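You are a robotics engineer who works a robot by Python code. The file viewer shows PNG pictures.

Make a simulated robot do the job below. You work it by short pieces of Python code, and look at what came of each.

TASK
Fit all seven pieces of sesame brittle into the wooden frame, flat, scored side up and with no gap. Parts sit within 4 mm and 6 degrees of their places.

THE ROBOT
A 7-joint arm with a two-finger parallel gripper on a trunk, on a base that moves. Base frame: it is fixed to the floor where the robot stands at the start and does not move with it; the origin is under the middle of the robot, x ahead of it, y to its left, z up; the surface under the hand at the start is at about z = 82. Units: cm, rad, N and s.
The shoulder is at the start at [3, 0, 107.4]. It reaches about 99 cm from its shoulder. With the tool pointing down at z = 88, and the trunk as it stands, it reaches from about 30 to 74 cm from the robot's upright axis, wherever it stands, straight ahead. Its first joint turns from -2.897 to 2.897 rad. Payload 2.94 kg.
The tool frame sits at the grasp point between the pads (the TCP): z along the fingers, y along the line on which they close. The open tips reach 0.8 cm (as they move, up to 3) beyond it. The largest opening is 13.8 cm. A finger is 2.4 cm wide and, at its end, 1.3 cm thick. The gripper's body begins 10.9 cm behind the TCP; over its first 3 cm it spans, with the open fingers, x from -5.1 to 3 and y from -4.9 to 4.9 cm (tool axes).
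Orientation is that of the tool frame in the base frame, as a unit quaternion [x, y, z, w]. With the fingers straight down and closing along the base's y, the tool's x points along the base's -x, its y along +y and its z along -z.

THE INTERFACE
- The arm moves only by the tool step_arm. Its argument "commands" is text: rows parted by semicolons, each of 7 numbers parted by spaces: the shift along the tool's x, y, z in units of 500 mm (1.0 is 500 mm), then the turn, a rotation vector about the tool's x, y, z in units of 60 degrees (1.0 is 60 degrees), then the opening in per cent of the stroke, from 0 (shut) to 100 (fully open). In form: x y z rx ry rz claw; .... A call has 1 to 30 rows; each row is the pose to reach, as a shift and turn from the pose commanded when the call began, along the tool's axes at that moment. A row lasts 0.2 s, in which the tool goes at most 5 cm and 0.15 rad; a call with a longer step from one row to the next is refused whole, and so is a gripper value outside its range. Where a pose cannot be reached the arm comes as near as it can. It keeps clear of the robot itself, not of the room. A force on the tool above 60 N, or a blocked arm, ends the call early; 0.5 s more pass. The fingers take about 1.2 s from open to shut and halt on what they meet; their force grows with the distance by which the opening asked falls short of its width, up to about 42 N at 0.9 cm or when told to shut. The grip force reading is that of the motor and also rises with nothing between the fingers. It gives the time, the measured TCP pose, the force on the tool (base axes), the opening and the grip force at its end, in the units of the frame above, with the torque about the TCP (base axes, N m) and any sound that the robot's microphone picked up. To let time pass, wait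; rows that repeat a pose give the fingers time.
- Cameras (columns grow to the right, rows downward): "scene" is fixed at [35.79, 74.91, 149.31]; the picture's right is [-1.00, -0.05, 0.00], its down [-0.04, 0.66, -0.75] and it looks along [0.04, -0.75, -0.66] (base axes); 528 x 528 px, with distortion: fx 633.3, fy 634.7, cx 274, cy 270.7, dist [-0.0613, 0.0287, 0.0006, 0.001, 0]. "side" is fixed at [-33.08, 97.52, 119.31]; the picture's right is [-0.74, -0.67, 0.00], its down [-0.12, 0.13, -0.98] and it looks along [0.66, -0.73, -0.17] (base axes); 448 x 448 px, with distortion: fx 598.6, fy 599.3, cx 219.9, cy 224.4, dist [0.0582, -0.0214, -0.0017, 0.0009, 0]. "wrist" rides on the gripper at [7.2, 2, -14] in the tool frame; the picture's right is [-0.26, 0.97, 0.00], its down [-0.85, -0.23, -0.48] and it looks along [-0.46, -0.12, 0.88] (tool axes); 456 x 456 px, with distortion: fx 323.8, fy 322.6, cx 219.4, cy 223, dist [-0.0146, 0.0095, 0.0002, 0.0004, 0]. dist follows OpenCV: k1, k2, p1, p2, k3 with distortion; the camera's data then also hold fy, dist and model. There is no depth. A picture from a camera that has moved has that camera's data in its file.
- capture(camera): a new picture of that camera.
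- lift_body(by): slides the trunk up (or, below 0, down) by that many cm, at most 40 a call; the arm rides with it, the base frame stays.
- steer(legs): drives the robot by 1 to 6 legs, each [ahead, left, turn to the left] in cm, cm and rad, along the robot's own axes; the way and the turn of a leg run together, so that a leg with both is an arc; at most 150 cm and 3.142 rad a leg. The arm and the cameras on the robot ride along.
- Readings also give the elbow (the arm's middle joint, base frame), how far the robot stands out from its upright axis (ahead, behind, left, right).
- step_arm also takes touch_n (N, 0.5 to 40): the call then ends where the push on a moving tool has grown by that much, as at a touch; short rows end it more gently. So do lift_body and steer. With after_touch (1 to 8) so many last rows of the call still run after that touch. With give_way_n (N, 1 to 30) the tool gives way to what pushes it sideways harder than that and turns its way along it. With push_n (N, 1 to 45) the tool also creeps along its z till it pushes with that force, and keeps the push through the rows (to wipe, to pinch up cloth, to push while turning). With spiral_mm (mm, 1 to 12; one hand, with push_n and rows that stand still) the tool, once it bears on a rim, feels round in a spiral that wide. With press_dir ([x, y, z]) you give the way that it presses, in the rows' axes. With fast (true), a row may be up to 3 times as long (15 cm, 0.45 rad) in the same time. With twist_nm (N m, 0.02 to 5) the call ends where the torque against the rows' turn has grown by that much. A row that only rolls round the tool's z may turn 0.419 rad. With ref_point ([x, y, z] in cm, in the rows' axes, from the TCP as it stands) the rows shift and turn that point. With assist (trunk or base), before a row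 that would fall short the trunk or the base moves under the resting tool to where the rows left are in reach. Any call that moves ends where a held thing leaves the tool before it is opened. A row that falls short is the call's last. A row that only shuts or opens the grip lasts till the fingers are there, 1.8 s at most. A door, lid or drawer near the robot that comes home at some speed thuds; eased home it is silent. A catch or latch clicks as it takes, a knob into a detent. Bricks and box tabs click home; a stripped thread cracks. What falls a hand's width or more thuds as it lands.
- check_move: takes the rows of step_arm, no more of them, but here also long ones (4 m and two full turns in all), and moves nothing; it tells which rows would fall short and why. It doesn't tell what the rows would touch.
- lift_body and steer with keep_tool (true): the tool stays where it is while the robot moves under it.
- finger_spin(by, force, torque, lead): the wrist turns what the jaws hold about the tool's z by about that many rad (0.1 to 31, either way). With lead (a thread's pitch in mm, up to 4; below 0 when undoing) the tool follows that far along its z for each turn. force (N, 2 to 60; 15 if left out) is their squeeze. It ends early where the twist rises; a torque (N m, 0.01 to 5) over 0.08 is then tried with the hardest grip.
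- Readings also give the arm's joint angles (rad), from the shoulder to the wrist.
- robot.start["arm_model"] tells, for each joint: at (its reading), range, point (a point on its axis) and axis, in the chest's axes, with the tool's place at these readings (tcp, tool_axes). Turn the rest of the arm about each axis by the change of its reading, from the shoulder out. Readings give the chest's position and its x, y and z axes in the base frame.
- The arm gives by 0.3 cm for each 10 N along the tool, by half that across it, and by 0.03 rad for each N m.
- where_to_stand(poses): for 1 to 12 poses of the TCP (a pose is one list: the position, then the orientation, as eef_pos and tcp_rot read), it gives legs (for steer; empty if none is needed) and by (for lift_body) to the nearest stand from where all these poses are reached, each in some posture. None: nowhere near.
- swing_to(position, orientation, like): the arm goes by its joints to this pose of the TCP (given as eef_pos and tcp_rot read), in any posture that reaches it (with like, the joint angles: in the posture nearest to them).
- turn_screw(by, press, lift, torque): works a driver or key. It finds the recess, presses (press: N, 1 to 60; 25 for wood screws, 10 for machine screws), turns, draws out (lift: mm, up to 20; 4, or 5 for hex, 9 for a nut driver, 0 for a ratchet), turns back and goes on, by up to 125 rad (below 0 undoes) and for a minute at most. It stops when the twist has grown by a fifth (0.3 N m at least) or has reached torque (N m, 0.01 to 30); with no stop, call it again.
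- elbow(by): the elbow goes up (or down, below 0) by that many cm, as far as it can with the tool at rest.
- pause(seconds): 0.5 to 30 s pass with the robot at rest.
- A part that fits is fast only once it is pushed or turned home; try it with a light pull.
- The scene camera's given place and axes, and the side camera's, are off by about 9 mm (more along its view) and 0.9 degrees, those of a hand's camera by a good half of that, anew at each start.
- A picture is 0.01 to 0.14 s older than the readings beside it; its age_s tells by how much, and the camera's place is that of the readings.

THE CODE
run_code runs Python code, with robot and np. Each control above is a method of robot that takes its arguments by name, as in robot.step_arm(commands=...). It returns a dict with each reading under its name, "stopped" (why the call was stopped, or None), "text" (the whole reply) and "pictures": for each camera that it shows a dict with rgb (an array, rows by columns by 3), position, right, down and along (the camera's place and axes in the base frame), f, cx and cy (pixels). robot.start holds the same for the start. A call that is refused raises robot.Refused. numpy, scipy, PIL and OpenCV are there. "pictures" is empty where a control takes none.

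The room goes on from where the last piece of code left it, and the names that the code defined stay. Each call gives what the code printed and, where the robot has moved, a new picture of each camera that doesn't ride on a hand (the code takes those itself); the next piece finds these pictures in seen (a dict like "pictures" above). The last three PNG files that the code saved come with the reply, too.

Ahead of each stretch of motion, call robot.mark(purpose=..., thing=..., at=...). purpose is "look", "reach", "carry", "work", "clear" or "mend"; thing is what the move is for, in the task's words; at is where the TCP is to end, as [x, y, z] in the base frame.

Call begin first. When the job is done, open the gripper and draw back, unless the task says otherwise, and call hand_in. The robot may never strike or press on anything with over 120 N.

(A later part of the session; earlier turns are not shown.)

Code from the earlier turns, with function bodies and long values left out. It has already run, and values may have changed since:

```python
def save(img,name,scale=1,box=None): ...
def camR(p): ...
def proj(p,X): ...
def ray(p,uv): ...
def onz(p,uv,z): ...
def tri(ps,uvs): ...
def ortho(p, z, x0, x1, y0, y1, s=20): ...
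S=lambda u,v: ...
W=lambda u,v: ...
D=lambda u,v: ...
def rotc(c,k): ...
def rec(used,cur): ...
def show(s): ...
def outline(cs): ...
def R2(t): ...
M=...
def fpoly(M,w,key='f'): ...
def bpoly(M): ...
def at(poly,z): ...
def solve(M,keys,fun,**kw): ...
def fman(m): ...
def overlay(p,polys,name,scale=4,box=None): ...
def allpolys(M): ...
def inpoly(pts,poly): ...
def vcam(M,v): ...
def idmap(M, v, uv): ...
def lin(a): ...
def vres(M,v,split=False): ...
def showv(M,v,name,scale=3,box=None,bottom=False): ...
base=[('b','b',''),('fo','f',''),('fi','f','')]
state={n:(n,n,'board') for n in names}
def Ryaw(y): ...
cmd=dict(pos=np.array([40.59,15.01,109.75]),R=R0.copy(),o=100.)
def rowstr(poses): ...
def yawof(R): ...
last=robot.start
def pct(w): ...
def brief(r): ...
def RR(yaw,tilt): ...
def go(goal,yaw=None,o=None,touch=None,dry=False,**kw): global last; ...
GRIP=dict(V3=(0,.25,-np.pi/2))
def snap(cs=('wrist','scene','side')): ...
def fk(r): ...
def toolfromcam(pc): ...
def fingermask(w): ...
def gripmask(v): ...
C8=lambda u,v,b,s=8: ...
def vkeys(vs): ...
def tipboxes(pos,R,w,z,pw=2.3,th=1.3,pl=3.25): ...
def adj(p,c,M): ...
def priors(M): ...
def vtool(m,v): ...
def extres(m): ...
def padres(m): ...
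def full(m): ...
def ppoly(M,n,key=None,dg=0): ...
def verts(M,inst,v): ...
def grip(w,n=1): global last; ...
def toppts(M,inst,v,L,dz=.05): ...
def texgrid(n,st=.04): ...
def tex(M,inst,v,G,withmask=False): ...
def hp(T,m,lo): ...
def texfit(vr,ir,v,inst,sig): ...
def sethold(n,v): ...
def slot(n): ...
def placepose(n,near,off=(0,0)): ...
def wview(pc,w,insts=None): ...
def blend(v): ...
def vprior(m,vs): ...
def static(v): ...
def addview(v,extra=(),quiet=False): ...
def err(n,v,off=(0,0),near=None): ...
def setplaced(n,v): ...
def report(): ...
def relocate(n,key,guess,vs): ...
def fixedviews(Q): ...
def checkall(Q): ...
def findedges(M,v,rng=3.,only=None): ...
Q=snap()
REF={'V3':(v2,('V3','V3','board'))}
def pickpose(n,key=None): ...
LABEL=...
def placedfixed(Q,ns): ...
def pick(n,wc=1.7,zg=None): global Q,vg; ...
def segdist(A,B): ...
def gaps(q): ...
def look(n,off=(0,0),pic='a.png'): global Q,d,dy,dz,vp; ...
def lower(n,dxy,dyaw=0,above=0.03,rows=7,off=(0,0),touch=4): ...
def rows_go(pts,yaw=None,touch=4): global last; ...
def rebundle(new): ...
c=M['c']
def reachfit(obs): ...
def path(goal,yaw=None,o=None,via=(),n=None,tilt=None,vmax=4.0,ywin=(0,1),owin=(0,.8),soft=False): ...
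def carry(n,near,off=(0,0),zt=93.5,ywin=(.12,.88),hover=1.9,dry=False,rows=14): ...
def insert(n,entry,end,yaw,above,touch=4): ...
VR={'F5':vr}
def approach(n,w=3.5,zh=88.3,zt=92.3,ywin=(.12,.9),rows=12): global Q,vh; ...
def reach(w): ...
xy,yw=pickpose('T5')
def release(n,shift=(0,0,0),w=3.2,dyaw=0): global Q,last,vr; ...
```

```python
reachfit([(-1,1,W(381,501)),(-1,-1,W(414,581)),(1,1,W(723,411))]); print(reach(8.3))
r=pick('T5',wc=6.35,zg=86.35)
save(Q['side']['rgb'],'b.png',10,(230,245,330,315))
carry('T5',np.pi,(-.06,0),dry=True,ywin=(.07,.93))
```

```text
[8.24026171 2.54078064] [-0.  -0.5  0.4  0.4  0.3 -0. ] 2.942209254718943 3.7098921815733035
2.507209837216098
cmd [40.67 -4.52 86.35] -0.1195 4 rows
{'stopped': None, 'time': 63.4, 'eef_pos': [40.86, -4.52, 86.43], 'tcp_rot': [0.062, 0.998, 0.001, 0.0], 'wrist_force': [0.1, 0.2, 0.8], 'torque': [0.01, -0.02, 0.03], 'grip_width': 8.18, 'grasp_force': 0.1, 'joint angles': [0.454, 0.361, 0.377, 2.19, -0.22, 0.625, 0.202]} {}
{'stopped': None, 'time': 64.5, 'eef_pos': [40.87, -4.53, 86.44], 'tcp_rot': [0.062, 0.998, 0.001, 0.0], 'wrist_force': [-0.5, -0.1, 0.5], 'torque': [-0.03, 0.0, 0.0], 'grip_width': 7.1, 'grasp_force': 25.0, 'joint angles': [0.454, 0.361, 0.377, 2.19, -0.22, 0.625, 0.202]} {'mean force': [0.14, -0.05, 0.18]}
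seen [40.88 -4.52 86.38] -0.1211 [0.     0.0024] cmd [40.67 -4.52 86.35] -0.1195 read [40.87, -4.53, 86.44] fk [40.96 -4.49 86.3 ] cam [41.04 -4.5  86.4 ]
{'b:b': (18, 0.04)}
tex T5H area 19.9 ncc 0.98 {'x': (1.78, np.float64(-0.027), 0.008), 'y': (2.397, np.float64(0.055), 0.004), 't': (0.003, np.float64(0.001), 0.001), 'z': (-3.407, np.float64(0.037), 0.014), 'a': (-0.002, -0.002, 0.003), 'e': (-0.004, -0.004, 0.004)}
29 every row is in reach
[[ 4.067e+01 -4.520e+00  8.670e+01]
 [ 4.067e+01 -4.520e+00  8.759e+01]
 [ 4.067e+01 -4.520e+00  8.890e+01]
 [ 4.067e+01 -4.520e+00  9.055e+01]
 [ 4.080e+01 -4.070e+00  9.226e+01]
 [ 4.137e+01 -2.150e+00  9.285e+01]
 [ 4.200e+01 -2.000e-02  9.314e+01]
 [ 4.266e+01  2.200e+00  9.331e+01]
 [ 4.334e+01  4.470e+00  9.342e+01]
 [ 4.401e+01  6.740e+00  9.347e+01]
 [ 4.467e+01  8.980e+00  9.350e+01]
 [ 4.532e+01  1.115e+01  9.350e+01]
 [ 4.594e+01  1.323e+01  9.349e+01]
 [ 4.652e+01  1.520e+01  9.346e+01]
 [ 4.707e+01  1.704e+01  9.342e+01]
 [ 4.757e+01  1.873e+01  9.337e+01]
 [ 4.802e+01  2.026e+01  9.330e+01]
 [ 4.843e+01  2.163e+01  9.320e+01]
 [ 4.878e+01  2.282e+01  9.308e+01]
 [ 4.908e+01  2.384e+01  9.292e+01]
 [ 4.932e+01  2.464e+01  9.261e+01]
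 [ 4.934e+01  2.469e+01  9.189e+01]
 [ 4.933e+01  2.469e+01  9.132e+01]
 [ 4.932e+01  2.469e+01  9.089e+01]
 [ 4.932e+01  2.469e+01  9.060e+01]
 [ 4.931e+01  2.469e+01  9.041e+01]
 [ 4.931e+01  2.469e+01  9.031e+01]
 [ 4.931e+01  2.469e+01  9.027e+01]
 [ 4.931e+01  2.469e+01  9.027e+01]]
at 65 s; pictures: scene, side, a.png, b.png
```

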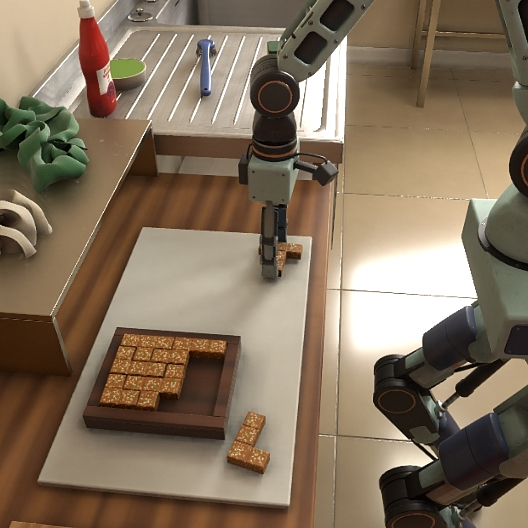

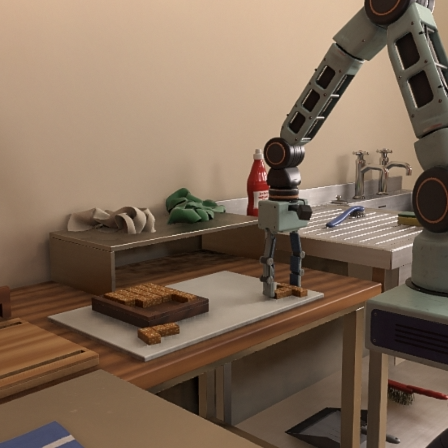

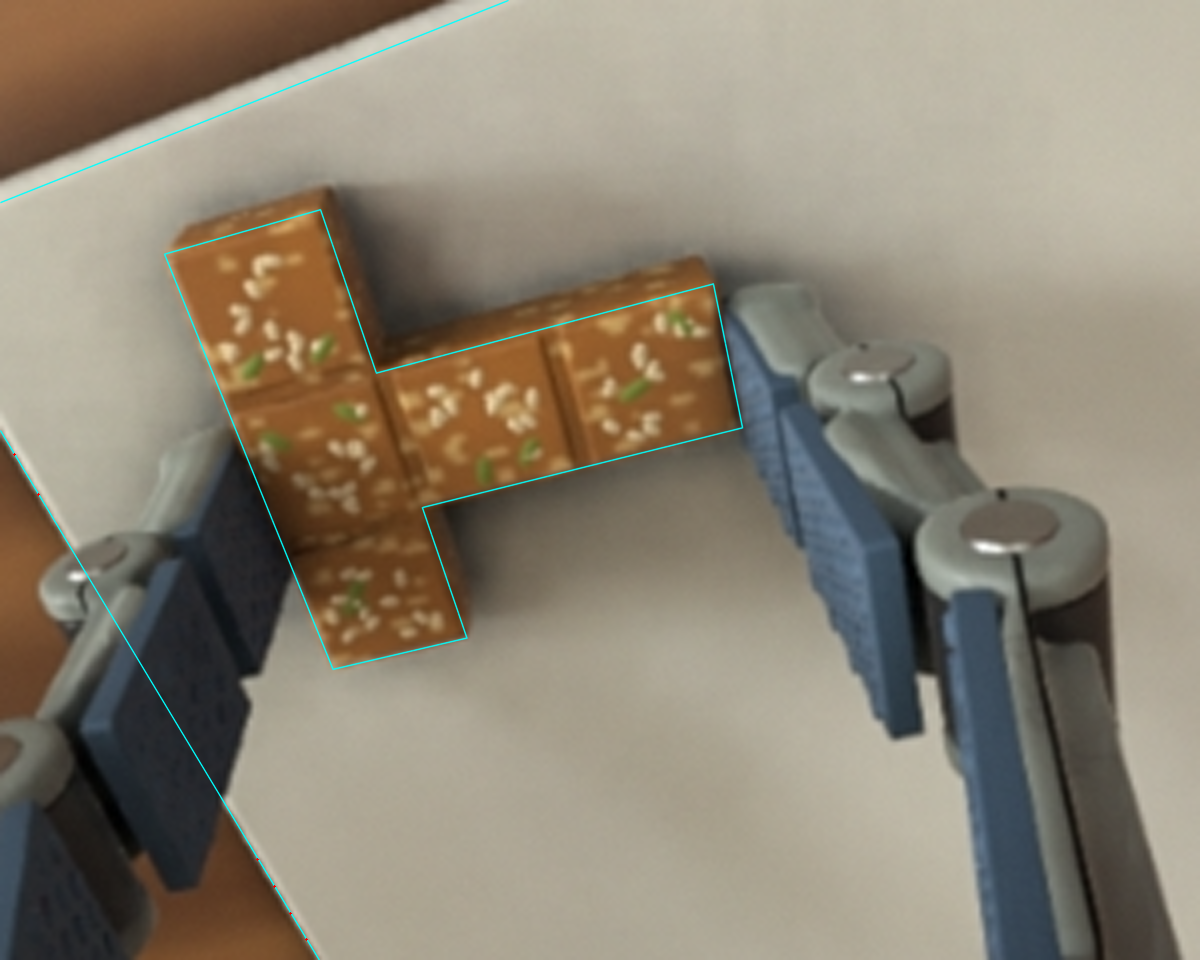

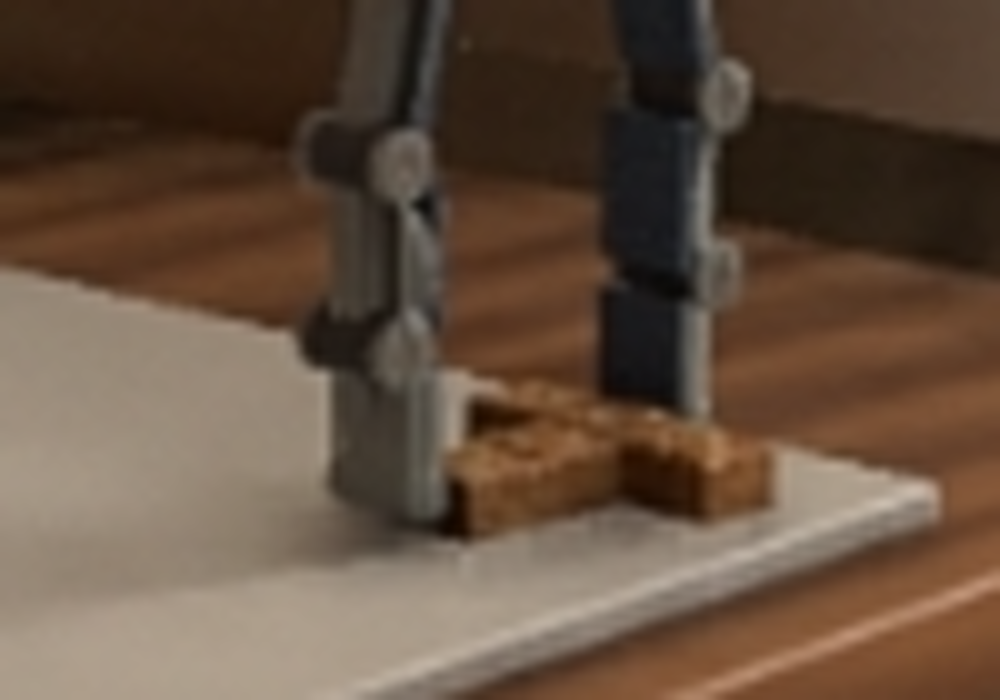

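```python
carry('T5',np.pi,(-.04,.03),ywin=(.07,.93))
```

```text
cmd [49.33 24.72 90.27] 3.1034 29 rows
{'stopped': None, 'time': 70.5, 'eef_pos': [49.4, 24.7, 90.35], 'tcp_rot': [1.0, -0.021, -0.001, -0.001], 'wrist_force': [-0.1, -0.2, -0.7], 'torque': [0.01, 0.01, 0.0], 'grip_width': 7.1, 'grasp_force': 25.2, 'joint angles': [0.192, 0.838, 1.031, 1.639, -0.782, 1.129, -2.053]} {}
seen [49.31 24.73 90.32] 3.1006 [-0.0002  0.0033] cmd [49.33 24.72 90.27] 3.1034 read [49.4, 24.7, 90.35] fk [49.44 24.75 90.24] cam [49.16 24.76 90.4 ]
{'b:b': (45, 0.12), 'fo:f': (63, 0.47), 'fi:f': (16, 0.35), 'T4:T4P': (19, 0.11), 'V3:V3P': (23, 0.26), 'La:La': (26, 0.27), 'N5:N5P': (37, 0.33), 'F5:F5P': (45, 0.41)}
tex T5H area 19.9 ncc 0.82 {'x': (1.784, 0.004, 0.007), 'y': (2.435, 0.038, 0.004), 't': (0.003, 0.0, 0.001), 'z': (-3.382, 0.025, 0.014), 'a': (-0.003, -0.002, 0.003), 'e': (-0.0, 0.003, 0.004)}
to go [0.056 0.017] 0.0028 dz -1.98
gaps mm {'wall': 0.6, 'N5': 4.1, 'F5': 2.0} bottom over floor [1.95 2.  ]
at 71 s; pictures: scene, side, a.png
```

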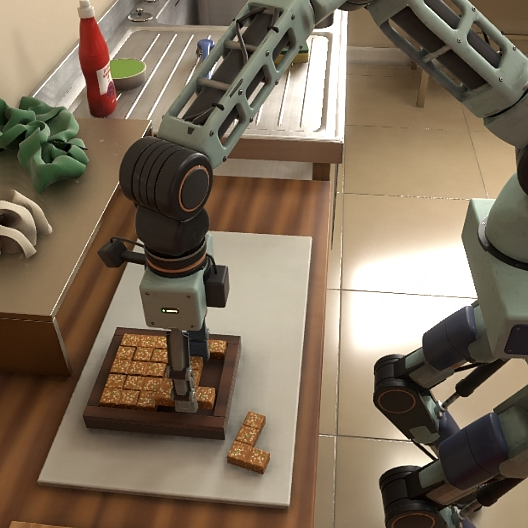

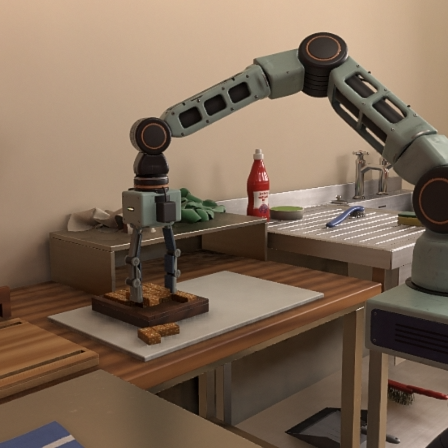

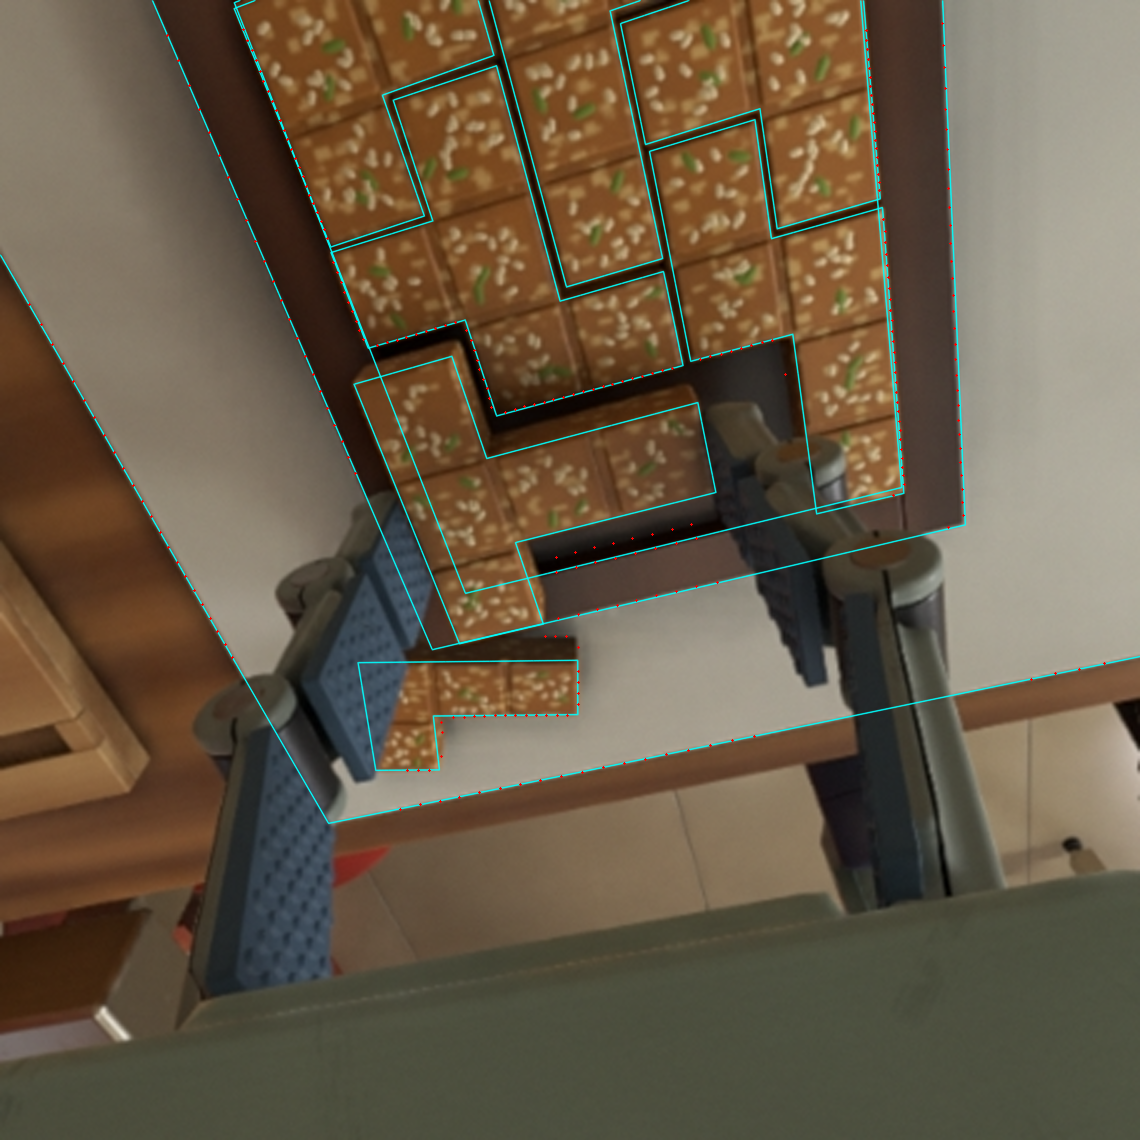

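```python
zs=placepose('T5',cmd['yaw'])[2]+.04
r=rows_go([[49.34,24.72,zs+1.76],[49.36,24.72,zs+1.56],[49.39,24.71,zs+1.34],[49.43,24.68,zs+1.12],[49.45,24.67,zs+.94],[49.45,24.67,zs+.77],[49.44,24.68,zs+.58],[49.43,24.71,zs+.35],[49.42,24.73,zs+.1]],cmd['yaw']+.001)
look('T5',(0,0))
```

```text
cmd [49.42 24.73 88.48]
{'stopped': None, 'time': 72.6, 'eef_pos': [49.39, 24.72, 88.58], 'tcp_rot': [1.0, -0.022, 0.0, -0.002], 'wrist_force': [0.6, -1.1, 1.1], 'torque': [0.06, -0.05, -0.04], 'grip_width': 7.1, 'grasp_force': 25.2, 'joint angles': [0.182, 0.862, 1.009, 1.646, -0.801, 1.1, -2.042]} {}
seen [49.52 24.71 88.63] 3.0993 [0.0004 0.0031] cmd [49.42 24.73 88.48] 3.1044 read [49.39, 24.72, 88.58] fk [49.56 24.72 88.56] cam [49.25 24.76 88.73]
{'b:b': (41, 0.13), 'fo:f': (67, 0.42), 'fi:f': (18, 0.32), 'T4:T4P': (24, 0.23), 'V3:V3P': (28, 0.32), 'La:La': (28, 0.34), 'N5:N5P': (37, 0.29), 'F5:F5P': (24, 0.7)}
tex T5H area 19.9 ncc 0.82 {'x': (1.779, -0.005, 0.007), 'y': (2.439, 0.005, 0.004), 't': (0.002, -0.0, 0.001), 'z': (-3.369, 0.013, 0.014), 'a': (-0.004, -0.001, 0.003), 'e': (0.001, 0.002, 0.004)}
to go [-0.12   0.015] 0.0045 dz -0.3
gaps mm {'wall': 1.5, 'N5': 2.4, 'F5': 0.7} bottom over floor [0.28 0.34]
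at 73 s; pictures: scene, side, a.png
```

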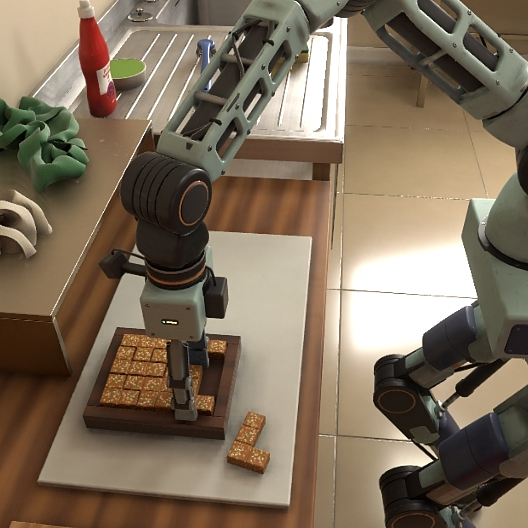

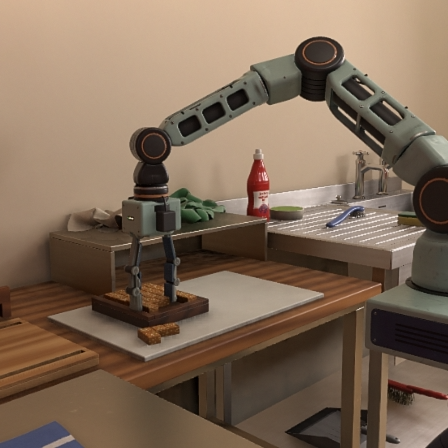

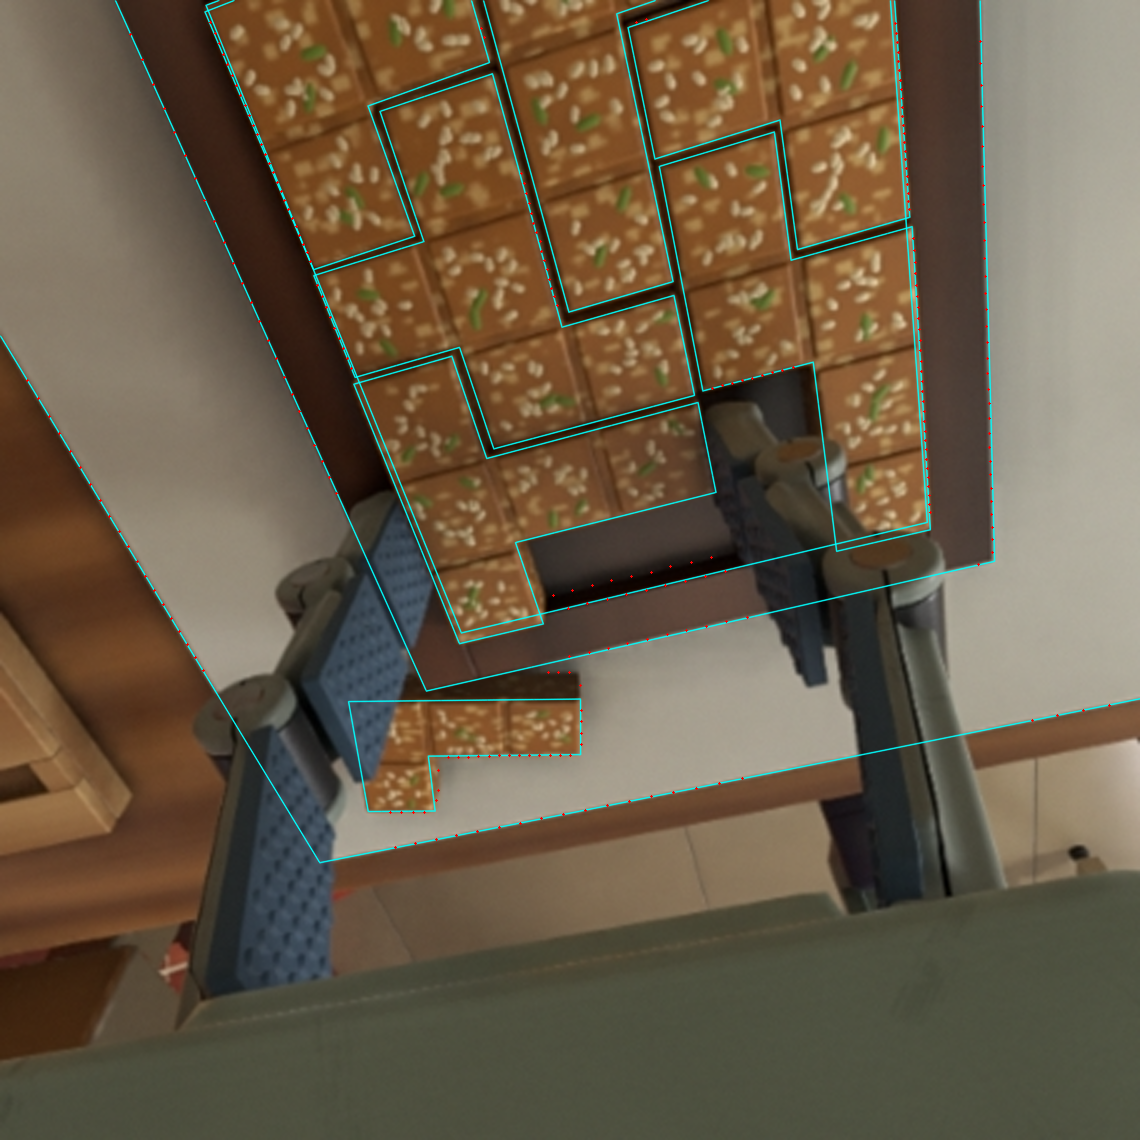

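```python
release('T5',(0,.02,-.09),w=7.85)
GRIP['La']=(0,-c-.35,np.pi/2)
xy,yw=pickpose('La'); print(xy,yw)
fing=np.array([[x,y] for x in(-1.2,1.2) for y in(-3.1,3.1)])@R2(yw).T+xy; print('finger to frame',segdist(fing,fpoly(M,'o')))
```

```text
{'stopped': None, 'time': 73.2, 'eef_pos': [49.42, 24.78, 88.41], 'tcp_rot': [1.0, -0.016, 0.001, -0.003], 'wrist_force': [-0.6, 0.3, 0.1], 'torque': [-0.01, -0.01, -0.03], 'grip_width': 7.81, 'grasp_force': 0.0, 'joint angles': [0.185, 0.862, 1.011, 1.653, -0.805, 1.094, -2.047]} {}
seen [49.44 24.73 88.53] 3.1075 [-0.0007  0.0042] cmd [49.42 24.75 88.39] 3.1044 read [49.42, 24.78, 88.41] fk [49.47 24.74 88.43] cam [49.13 24.85 88.46]
{'b:b': (42, 0.18), 'fo:f': (67, 0.44), 'fi:f': (20, 0.23), 'T4:T4P': (21, 0.12), 'V3:V3P': (29, 0.31), 'La:La': (29, 0.17), 'N5:N5P': (37, 0.46), 'Lb:LbP': (12, 0.52), 'F5:F5P': (33, 0.77), 'T5:T5P': (65, 0.47)}
tex T5P area 20.9 ncc 0.82 {'x': (47.633, np.float64(-0.004), 0.004), 'y': (22.344, np.float64(-0.014), 0.004), 't': (3.108, np.float64(0.006), 0.001)}
seen [49.43 24.72 88.53] 3.1077 [-0.0003  0.0044] cmd [49.42 24.75 88.39] 3.1044 read [49.42, 24.78, 88.41] fk [49.47 24.74 88.43] cam [49.13 24.85 88.46]
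{'b:b': (42, 0.19), 'fo:f': (67, 0.42), 'fi:f': (20, 0.22), 'T4:T4P': (21, 0.12), 'V3:V3P': (29, 0.32), 'La:La': (29, 0.18), 'N5:N5P': (37, 0.43), 'Lb:LbP': (10, 0.58), 'F5:F5P': (33, 0.76), 'T5:T5P': (64, 0.31)}
tex T5P area 20.9 ncc 0.82 {'x': (47.627, -0.007, 0.004), 'y': (22.341, -0.004, 0.004), 't': (3.108, 0.0, 0.001)}
   T4 off mm [0.2 0.1] deg 0.09
   V3 off mm [-0.4 -0.2] deg 0.83
   N5 off mm [ 0.3 -0.2] deg -0.41
   Lb off mm [ 0.9 -0.3] deg 0.21
   F5 off mm [ 0.1 -0.1] deg -0.11
   T5 off mm [ 0.9 -0.2] deg 0.11
gaps {'wall': 1.5, 'N5': 2.3, 'F5': 0.8}
{'f': ([0.01, -0.07, -0.0], 49, 0.8), 'La': ([-0.01, 0.01, -0.0], 49, 0.4)}
[42.16035061 29.73365726] 1.276308198007453
finger to frame [0.09835127 6.09181844 0.09545085 5.67695041]
at 73 s; pictures: scene, side, b.png
```

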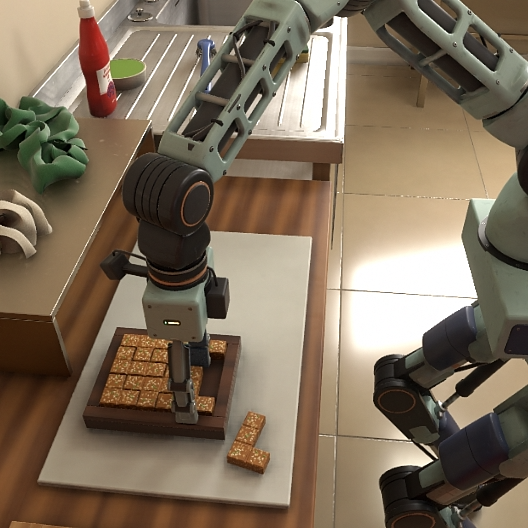

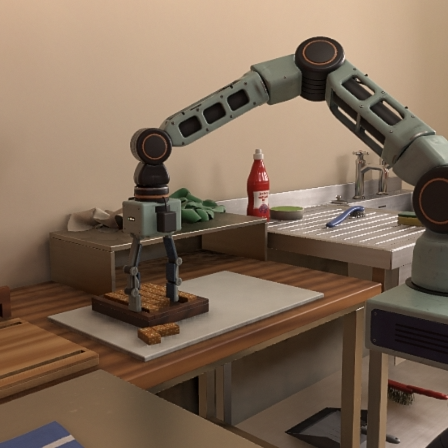

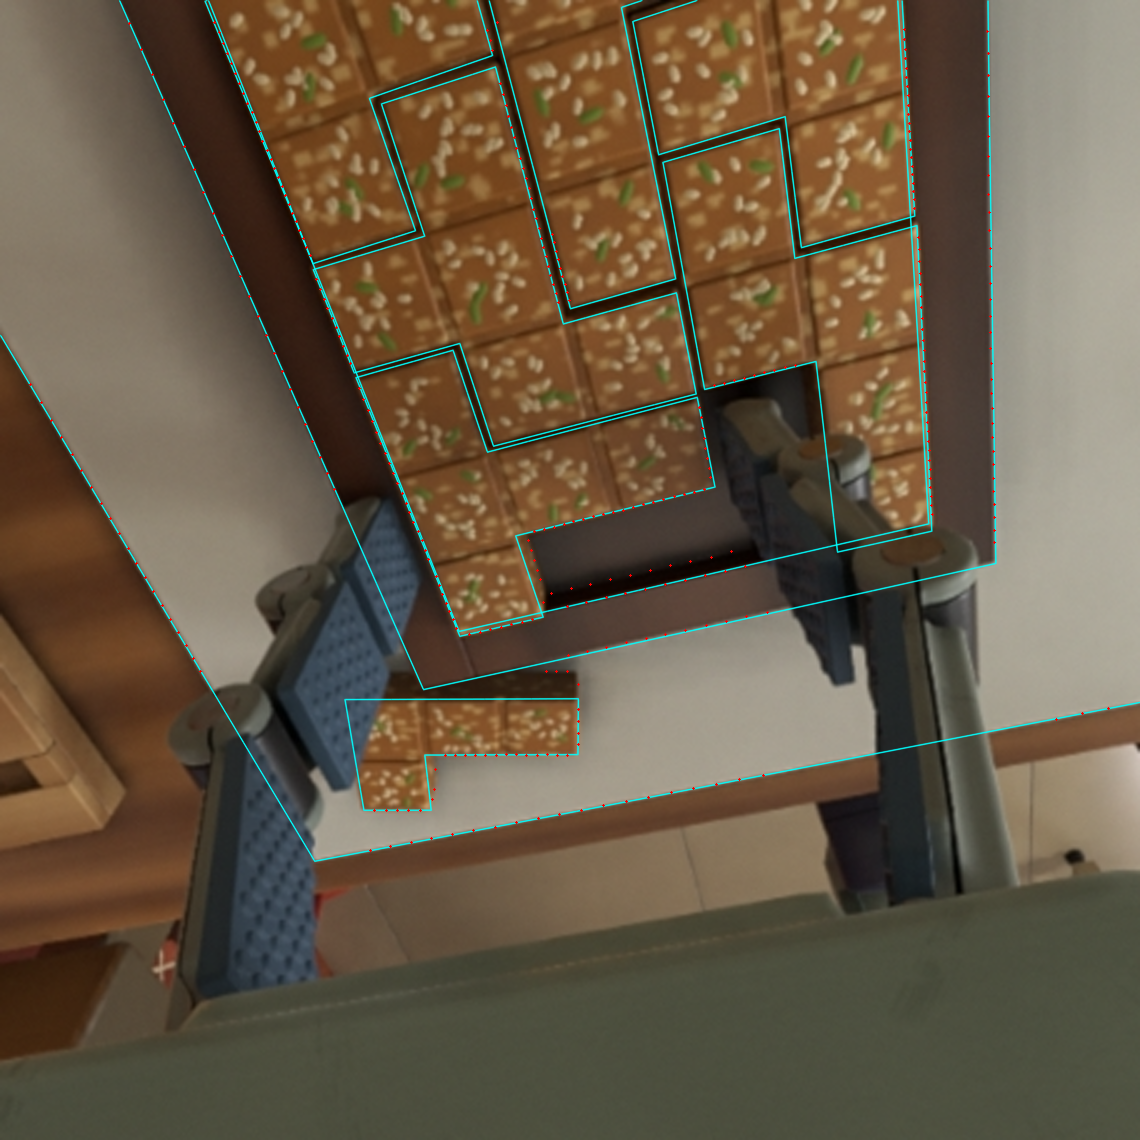

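```python
GRIP['La']=(-.4,-c,np.pi)
xy,yw=pickpose('La'); print(xy,yw)
fing=np.array([[x,y] for x in(-1.2,1.2) for y in(-5.5,-3.5,3.5,5.5)])@R2(yw).T+xy; print('finger to frame',segdist(fing,fpoly(M,'o')).round(1))
ZG=86.5
approach('La',w=8.2,zh=88.0,zt=92.,ywin=(.2,.8),rows=11)
```

```text
[41.87915779 30.18469008] 2.84710452480235
finger to frame [5.  3.2 2.8 3.3 6.3 5.  5.1 5.7]
cmd [41.88 30.18 88.  ] 2.8471 11 rows
{'stopped': None, 'time': 75.7, 'eef_pos': [41.95, 30.15, 87.99], 'tcp_rot': [0.989, -0.146, 0.001, 0.0], 'wrist_force': [0.2, -0.8, -0.1], 'torque': [-0.02, 0.01, 0.01], 'grip_width': 8.11, 'grasp_force': 0.1, 'joint angles': [0.042, 0.771, 0.976, 1.791, -0.757, 1.004, -1.607]} {}
seen [41.78 30.2  87.88] 2.8502 [0.004  0.0017] cmd [41.88 30.18 88.  ] 2.8471 read [41.95, 30.15, 87.99] fk [41.93 30.12 87.93] cam [41.62 30.41 88.06]
{'b:b': (45, 0.22), 'fo:f': (51, 0.53), 'La:LaG': (79, 0.15), 'T5:T5P': (12, 0.14)}
seen [41.78 30.2  87.88] 2.8501 [0.0036 0.0021] cmd [41.88 30.18 88.  ] 2.8471 read [41.95, 30.15, 87.99] fk [41.93 30.12 87.93] cam [41.62 30.41 88.06]
{'b:b': (45, 0.2), 'fo:f': (51, 0.56), 'La:LaG': (79, 0.14), 'T5:T5P': (12, 0.12)}
piece moved by [-0.002  0.006 -0.001]
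at 76 s; pictures: scene, side, a.png
```

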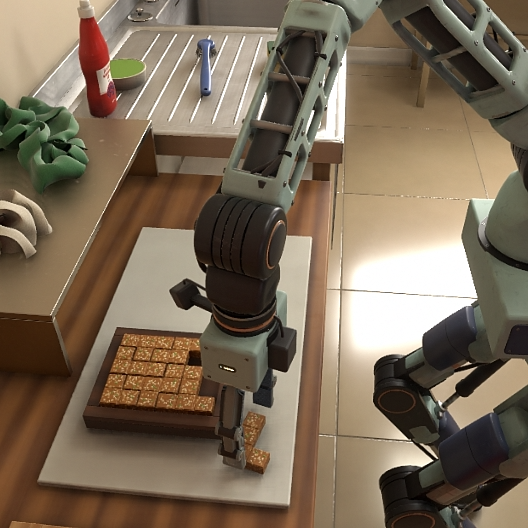

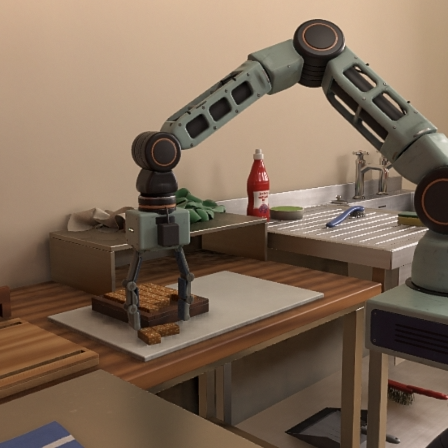

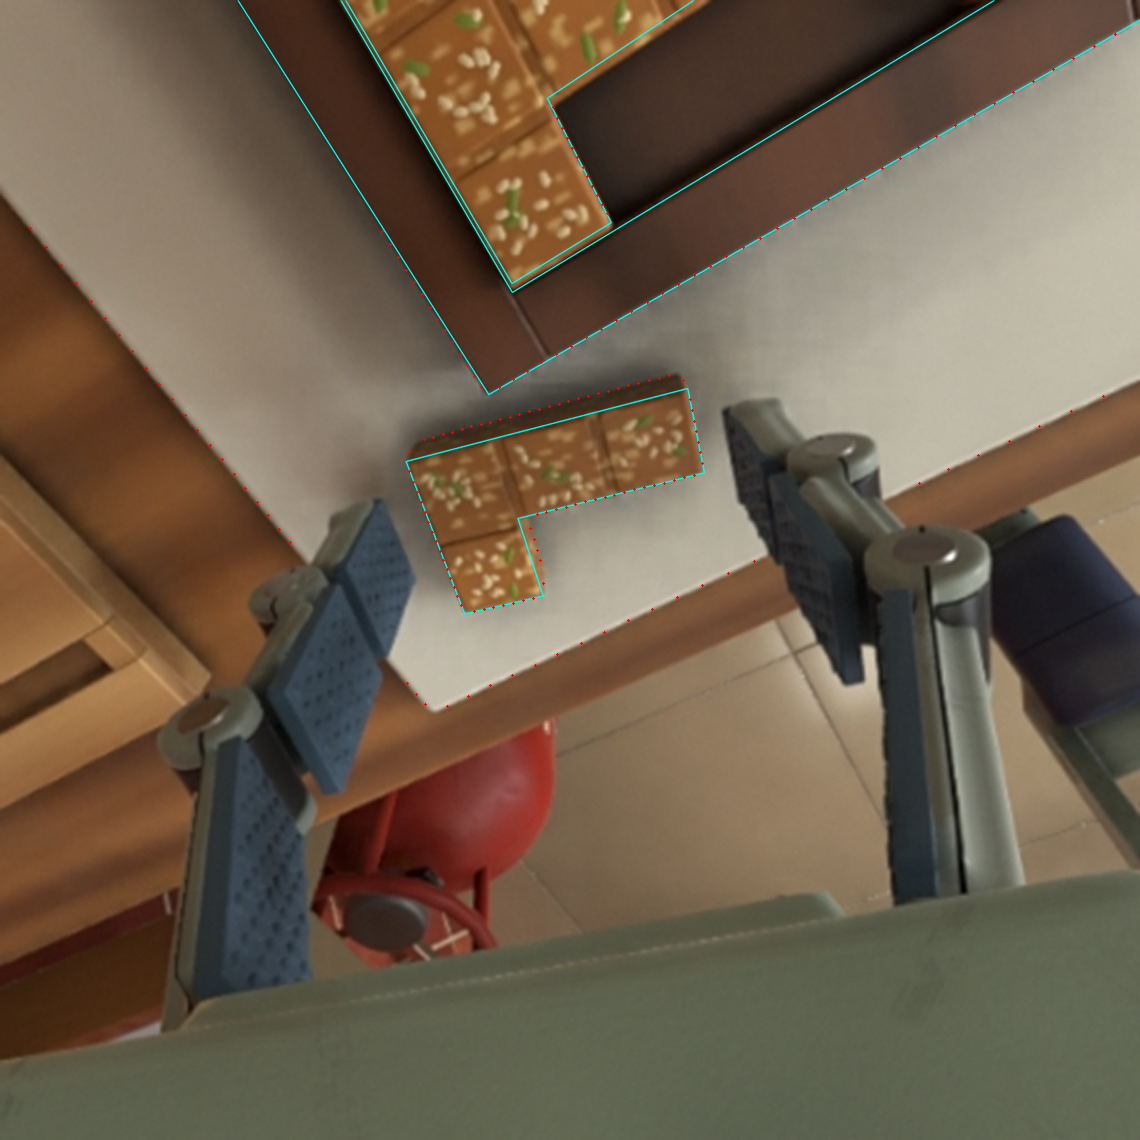

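```python
np.set_printoptions(suppress=True)
r=pick('La',wc=6.35,zg=86.5)
print('tips over board',vtool(M,vg)[0][2]-reach(7.1)-M['zb'])
save(Q['side']['rgb'],'b.png',10,(115,290,215,355))
xy,yw,zs=placepose('La',0,(.04,0)); p0=cmd['pos'].copy()
ps=go([*xy,zs+1.9],yw,via=[[*p0[:2],p0[2]+3.5],[*p0[:2],93],[*xy,93],[*xy,zs+3.1]],ywin=(.17,.96),n=14,vmax=4.2,soft=True,dry=True)
print(np.round([[*p[0],yawof(p[1])] for p in ps],2))
```

```text
cmd [41.86 30.15 86.5 ] 2.8458 4 rows
{'stopped': None, 'time': 76.9, 'eef_pos': [41.91, 30.14, 86.49], 'tcp_rot': [0.989, -0.146, 0.001, 0.0], 'wrist_force': [-0.4, -0.4, -0.1], 'torque': [0.03, -0.03, -0.04], 'grip_width': 8.11, 'grasp_force': 0.1, 'joint angles': [0.028, 0.792, 0.953, 1.798, -0.78, 0.976, -1.593]} {}
{'stopped': None, 'time': 78.0, 'eef_pos': [41.91, 30.14, 86.51], 'tcp_rot': [0.989, -0.147, 0.001, 0.0], 'wrist_force': [-0.2, -0.2, 0.4], 'torque': [0.0, -0.01, -0.04], 'grip_width': 7.08, 'grasp_force': 24.5, 'joint angles': [0.026, 0.792, 0.951, 1.798, -0.778, 0.976, -1.588]} {'mean force': [0.0, 0.18, 0.25]}
seen [41.79 30.19 86.44] 2.8453 [0.0043 0.0012] cmd [41.86 30.15 86.5 ] 2.8458 read [41.91, 30.14, 86.51] fk [41.94 30.16 86.42] cam [41.61 30.2  86.66]
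{'b:b': (38, 0.17), 'fo:f': (49, 0.57), 'T5:T5P': (13, 0.17)}
tex LaH area 15.6 ncc 0.98 {'x': (-0.453, np.float64(0.013), 0.008), 'y': (-2.389, np.float64(0.036), 0.004), 't': (-3.139, np.float64(0.002), 0.002), 'z': (-3.508, np.float64(-0.006), 0.016), 'a': (-0.001, -0.001, 0.003), 'e': (-0.002, -0.002, 0.005)}
tips over board 0.8056968491913921
28 every row is in reach
[[41.86 30.15 86.67  2.85]
 [41.86 30.15 87.1   2.85]
 [41.86 30.15 87.74  2.85]
 [41.86 30.15 88.54  2.85]
 [41.86 30.15 89.46  2.84]
 [41.86 30.15 90.47  2.8 ]
 [41.86 30.15 91.54  2.68]
 [42.26 29.65 92.38  2.54]
 [42.91 28.82 92.74  2.39]
 [43.6  27.95 92.91  2.25]
 [44.27 27.1  92.98  2.1 ]
 [44.93 26.27 93.    1.96]
 [45.55 25.48 92.99  1.81]
 [46.13 24.74 92.97  1.67]
 [46.67 24.06 92.92  1.52]
 [47.16 23.44 92.84  1.38]
 [47.59 22.89 92.72  1.23]
 [47.95 22.43 92.5   1.09]
 [48.03 22.33 92.01  0.94]
 [48.03 22.33 91.56  0.8 ]
 [48.03 22.33 91.19  0.65]
 [48.03 22.33 90.9   0.51]
 [48.03 22.33 90.69  0.36]
 [48.03 22.33 90.54  0.22]
 [48.03 22.33 90.44  0.08]
 [48.03 22.33 90.39 -0.01]
 [48.03 22.33 90.37 -0.04]
 [48.03 22.33 90.37 -0.04]]
at 78 s; pictures: scene, side, a.png, b.png
```

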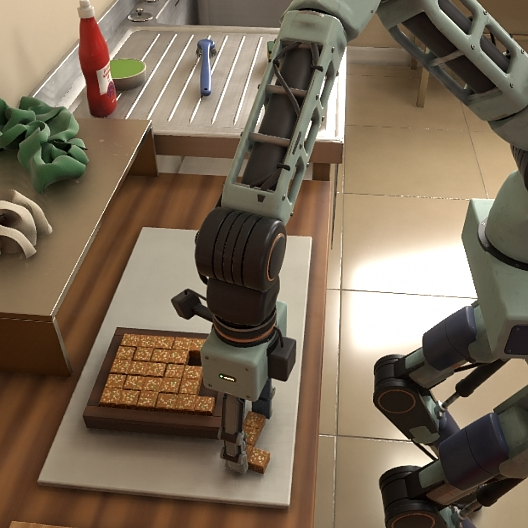

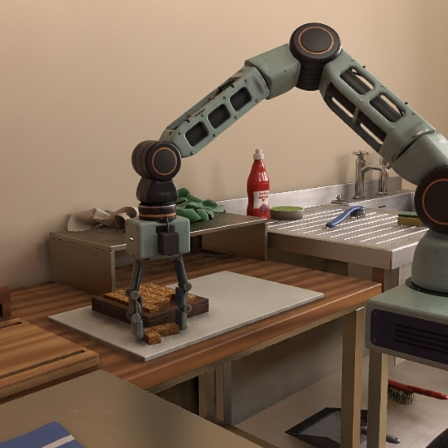

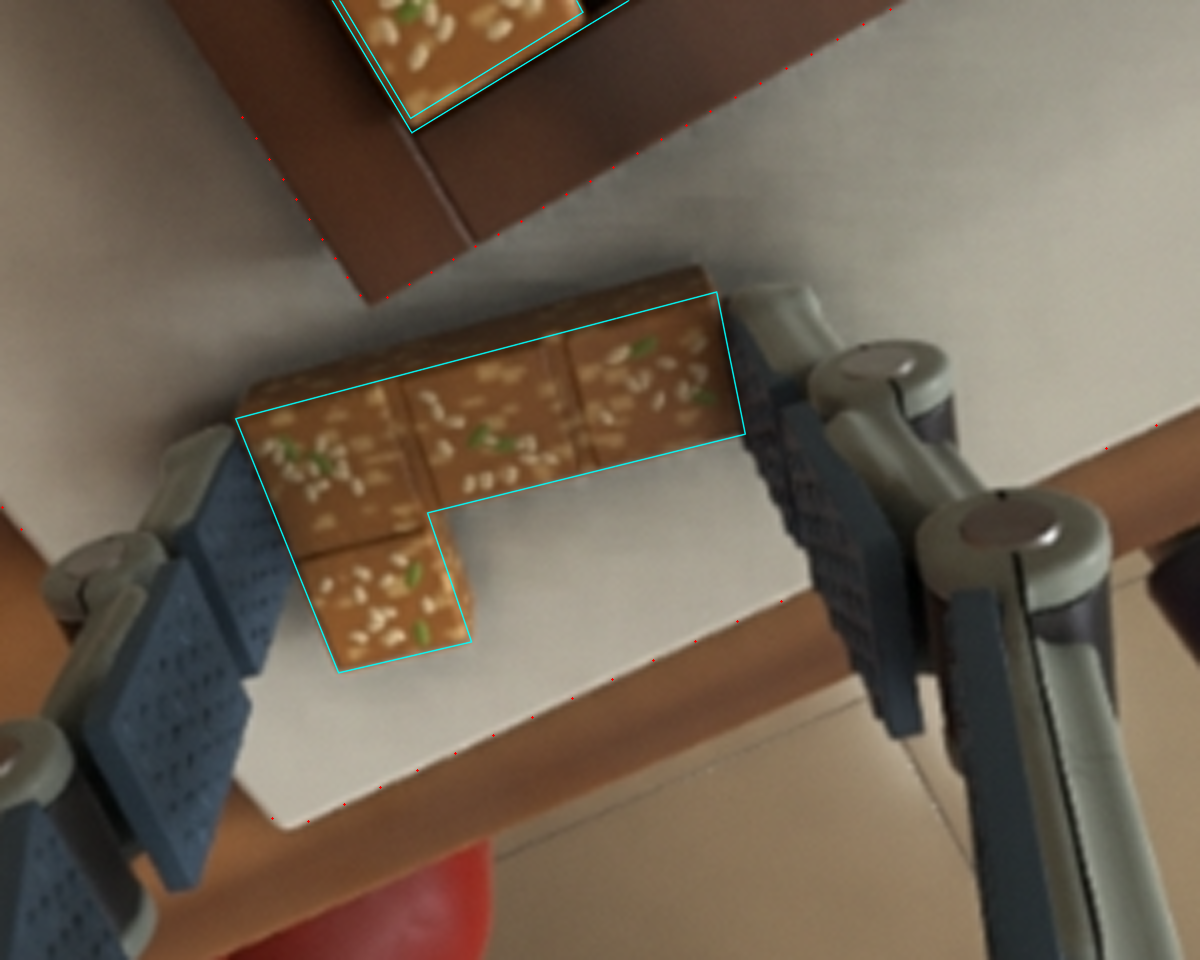

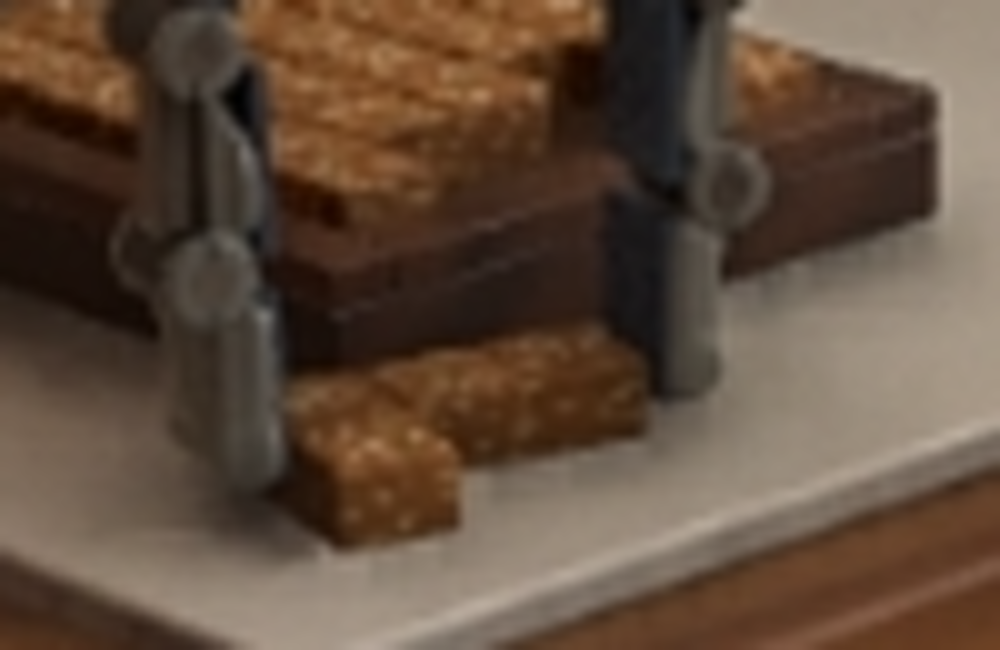

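```python
def ss(t): t=np.clip(t,0,1); return t*t*(3-2*t)
def trap(t,a=.1):
    t=np.clip(t,0,1); v=1/(1-a); return np.where(t<a,v*t*t/(2*a),np.where(t>1-a,1-v*(1-t)**2/(2*a),v*(t-a/2)))
xy,yw,zs=placepose('La',0,(0,-.02)); p0=cmd['pos'].copy(); k=np.arange(1,30); zt=92.6
Z=p0[2]+(zt-p0[2])*ss(k/7)+(zs+1.9-zt)*ss((k-22)/7)
XY=p0[:2]+(xy-p0[:2])*ss((k-5)/19)[:,None]; Y=cmd['yaw']+(yw-cmd['yaw'])*trap((k-3)/22)
print(np.abs(np.diff(Y)).max())
ps=[(np.array([*a,z]),Ryaw(y),cmd['o']) for a,z,y in zip(XY,Z,Y)]
chk=robot.check_move(commands=rowstr(ps))['text']; print(chk)
if chk.startswith('every row'):
    robot.mark(purpose='carry',thing=LABEL['La'],at=[float(xy[0]),float(xy[1]),float(zs+.6)])
    last=r=robot.step_arm(commands=rowstr(ps)); cmd.update(pos=ps[-1][0],R=ps[-1][1],yaw=yw); brief(r)
    look('La',(0,0))
```

```text
0.14564729457372794
every row is in reach
{'stopped': None, 'time': 84.2, 'eef_pos': [47.95, 22.24, 90.39], 'tcp_rot': [0.02, 1.0, 0.0, 0.002], 'wrist_force': [-1.2, -0.2, 0.0], 'torque': [-0.06, 0.0, 0.0], 'grip_width': 7.08, 'grasp_force': 25.4, 'joint angles': [-0.19, 0.541, 0.353, 1.74, -0.229, 0.897, 0.679]} {}
seen [47.89 22.19 90.33] -0.0376 [0.0039 0.0012] cmd [47.99 22.31 90.37] -0.038 read [47.95, 22.24, 90.39] fk [48.02 22.27 90.25] cam [48.19 22.16 90.42]
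{'b:b': (62, 0.16), 'fo:f': (49, 0.2), 'fi:f': (13, 1.02), 'T4:T4P': (21, 0.17), 'V3:V3P': (4, 0.32), 'N5:N5P': (1, 0.68), 'Lb:LbP': (12, 0.15), 'T5:T5P': (7, 0.35)}
tex LaH area 15.5 ncc 0.86 {'x': (-0.461, -0.007, 0.008), 'y': (-2.425, -0.036, 0.004), 't': (-3.139, 0.001, 0.001), 'z': (-3.513, -0.005, 0.016), 'a': (0.002, 0.002, 0.003), 'e': (-0.001, 0.0, 0.005)}
to go [0.093 0.17 ] -0.001 dz -1.85
gaps mm {'wall': 0.6, 'N5': 0.0, 'F5': 4.5, 'T5': 3.4} bottom over floor [1.83 1.86]
at 84 s; pictures: scene, side, a.png
```

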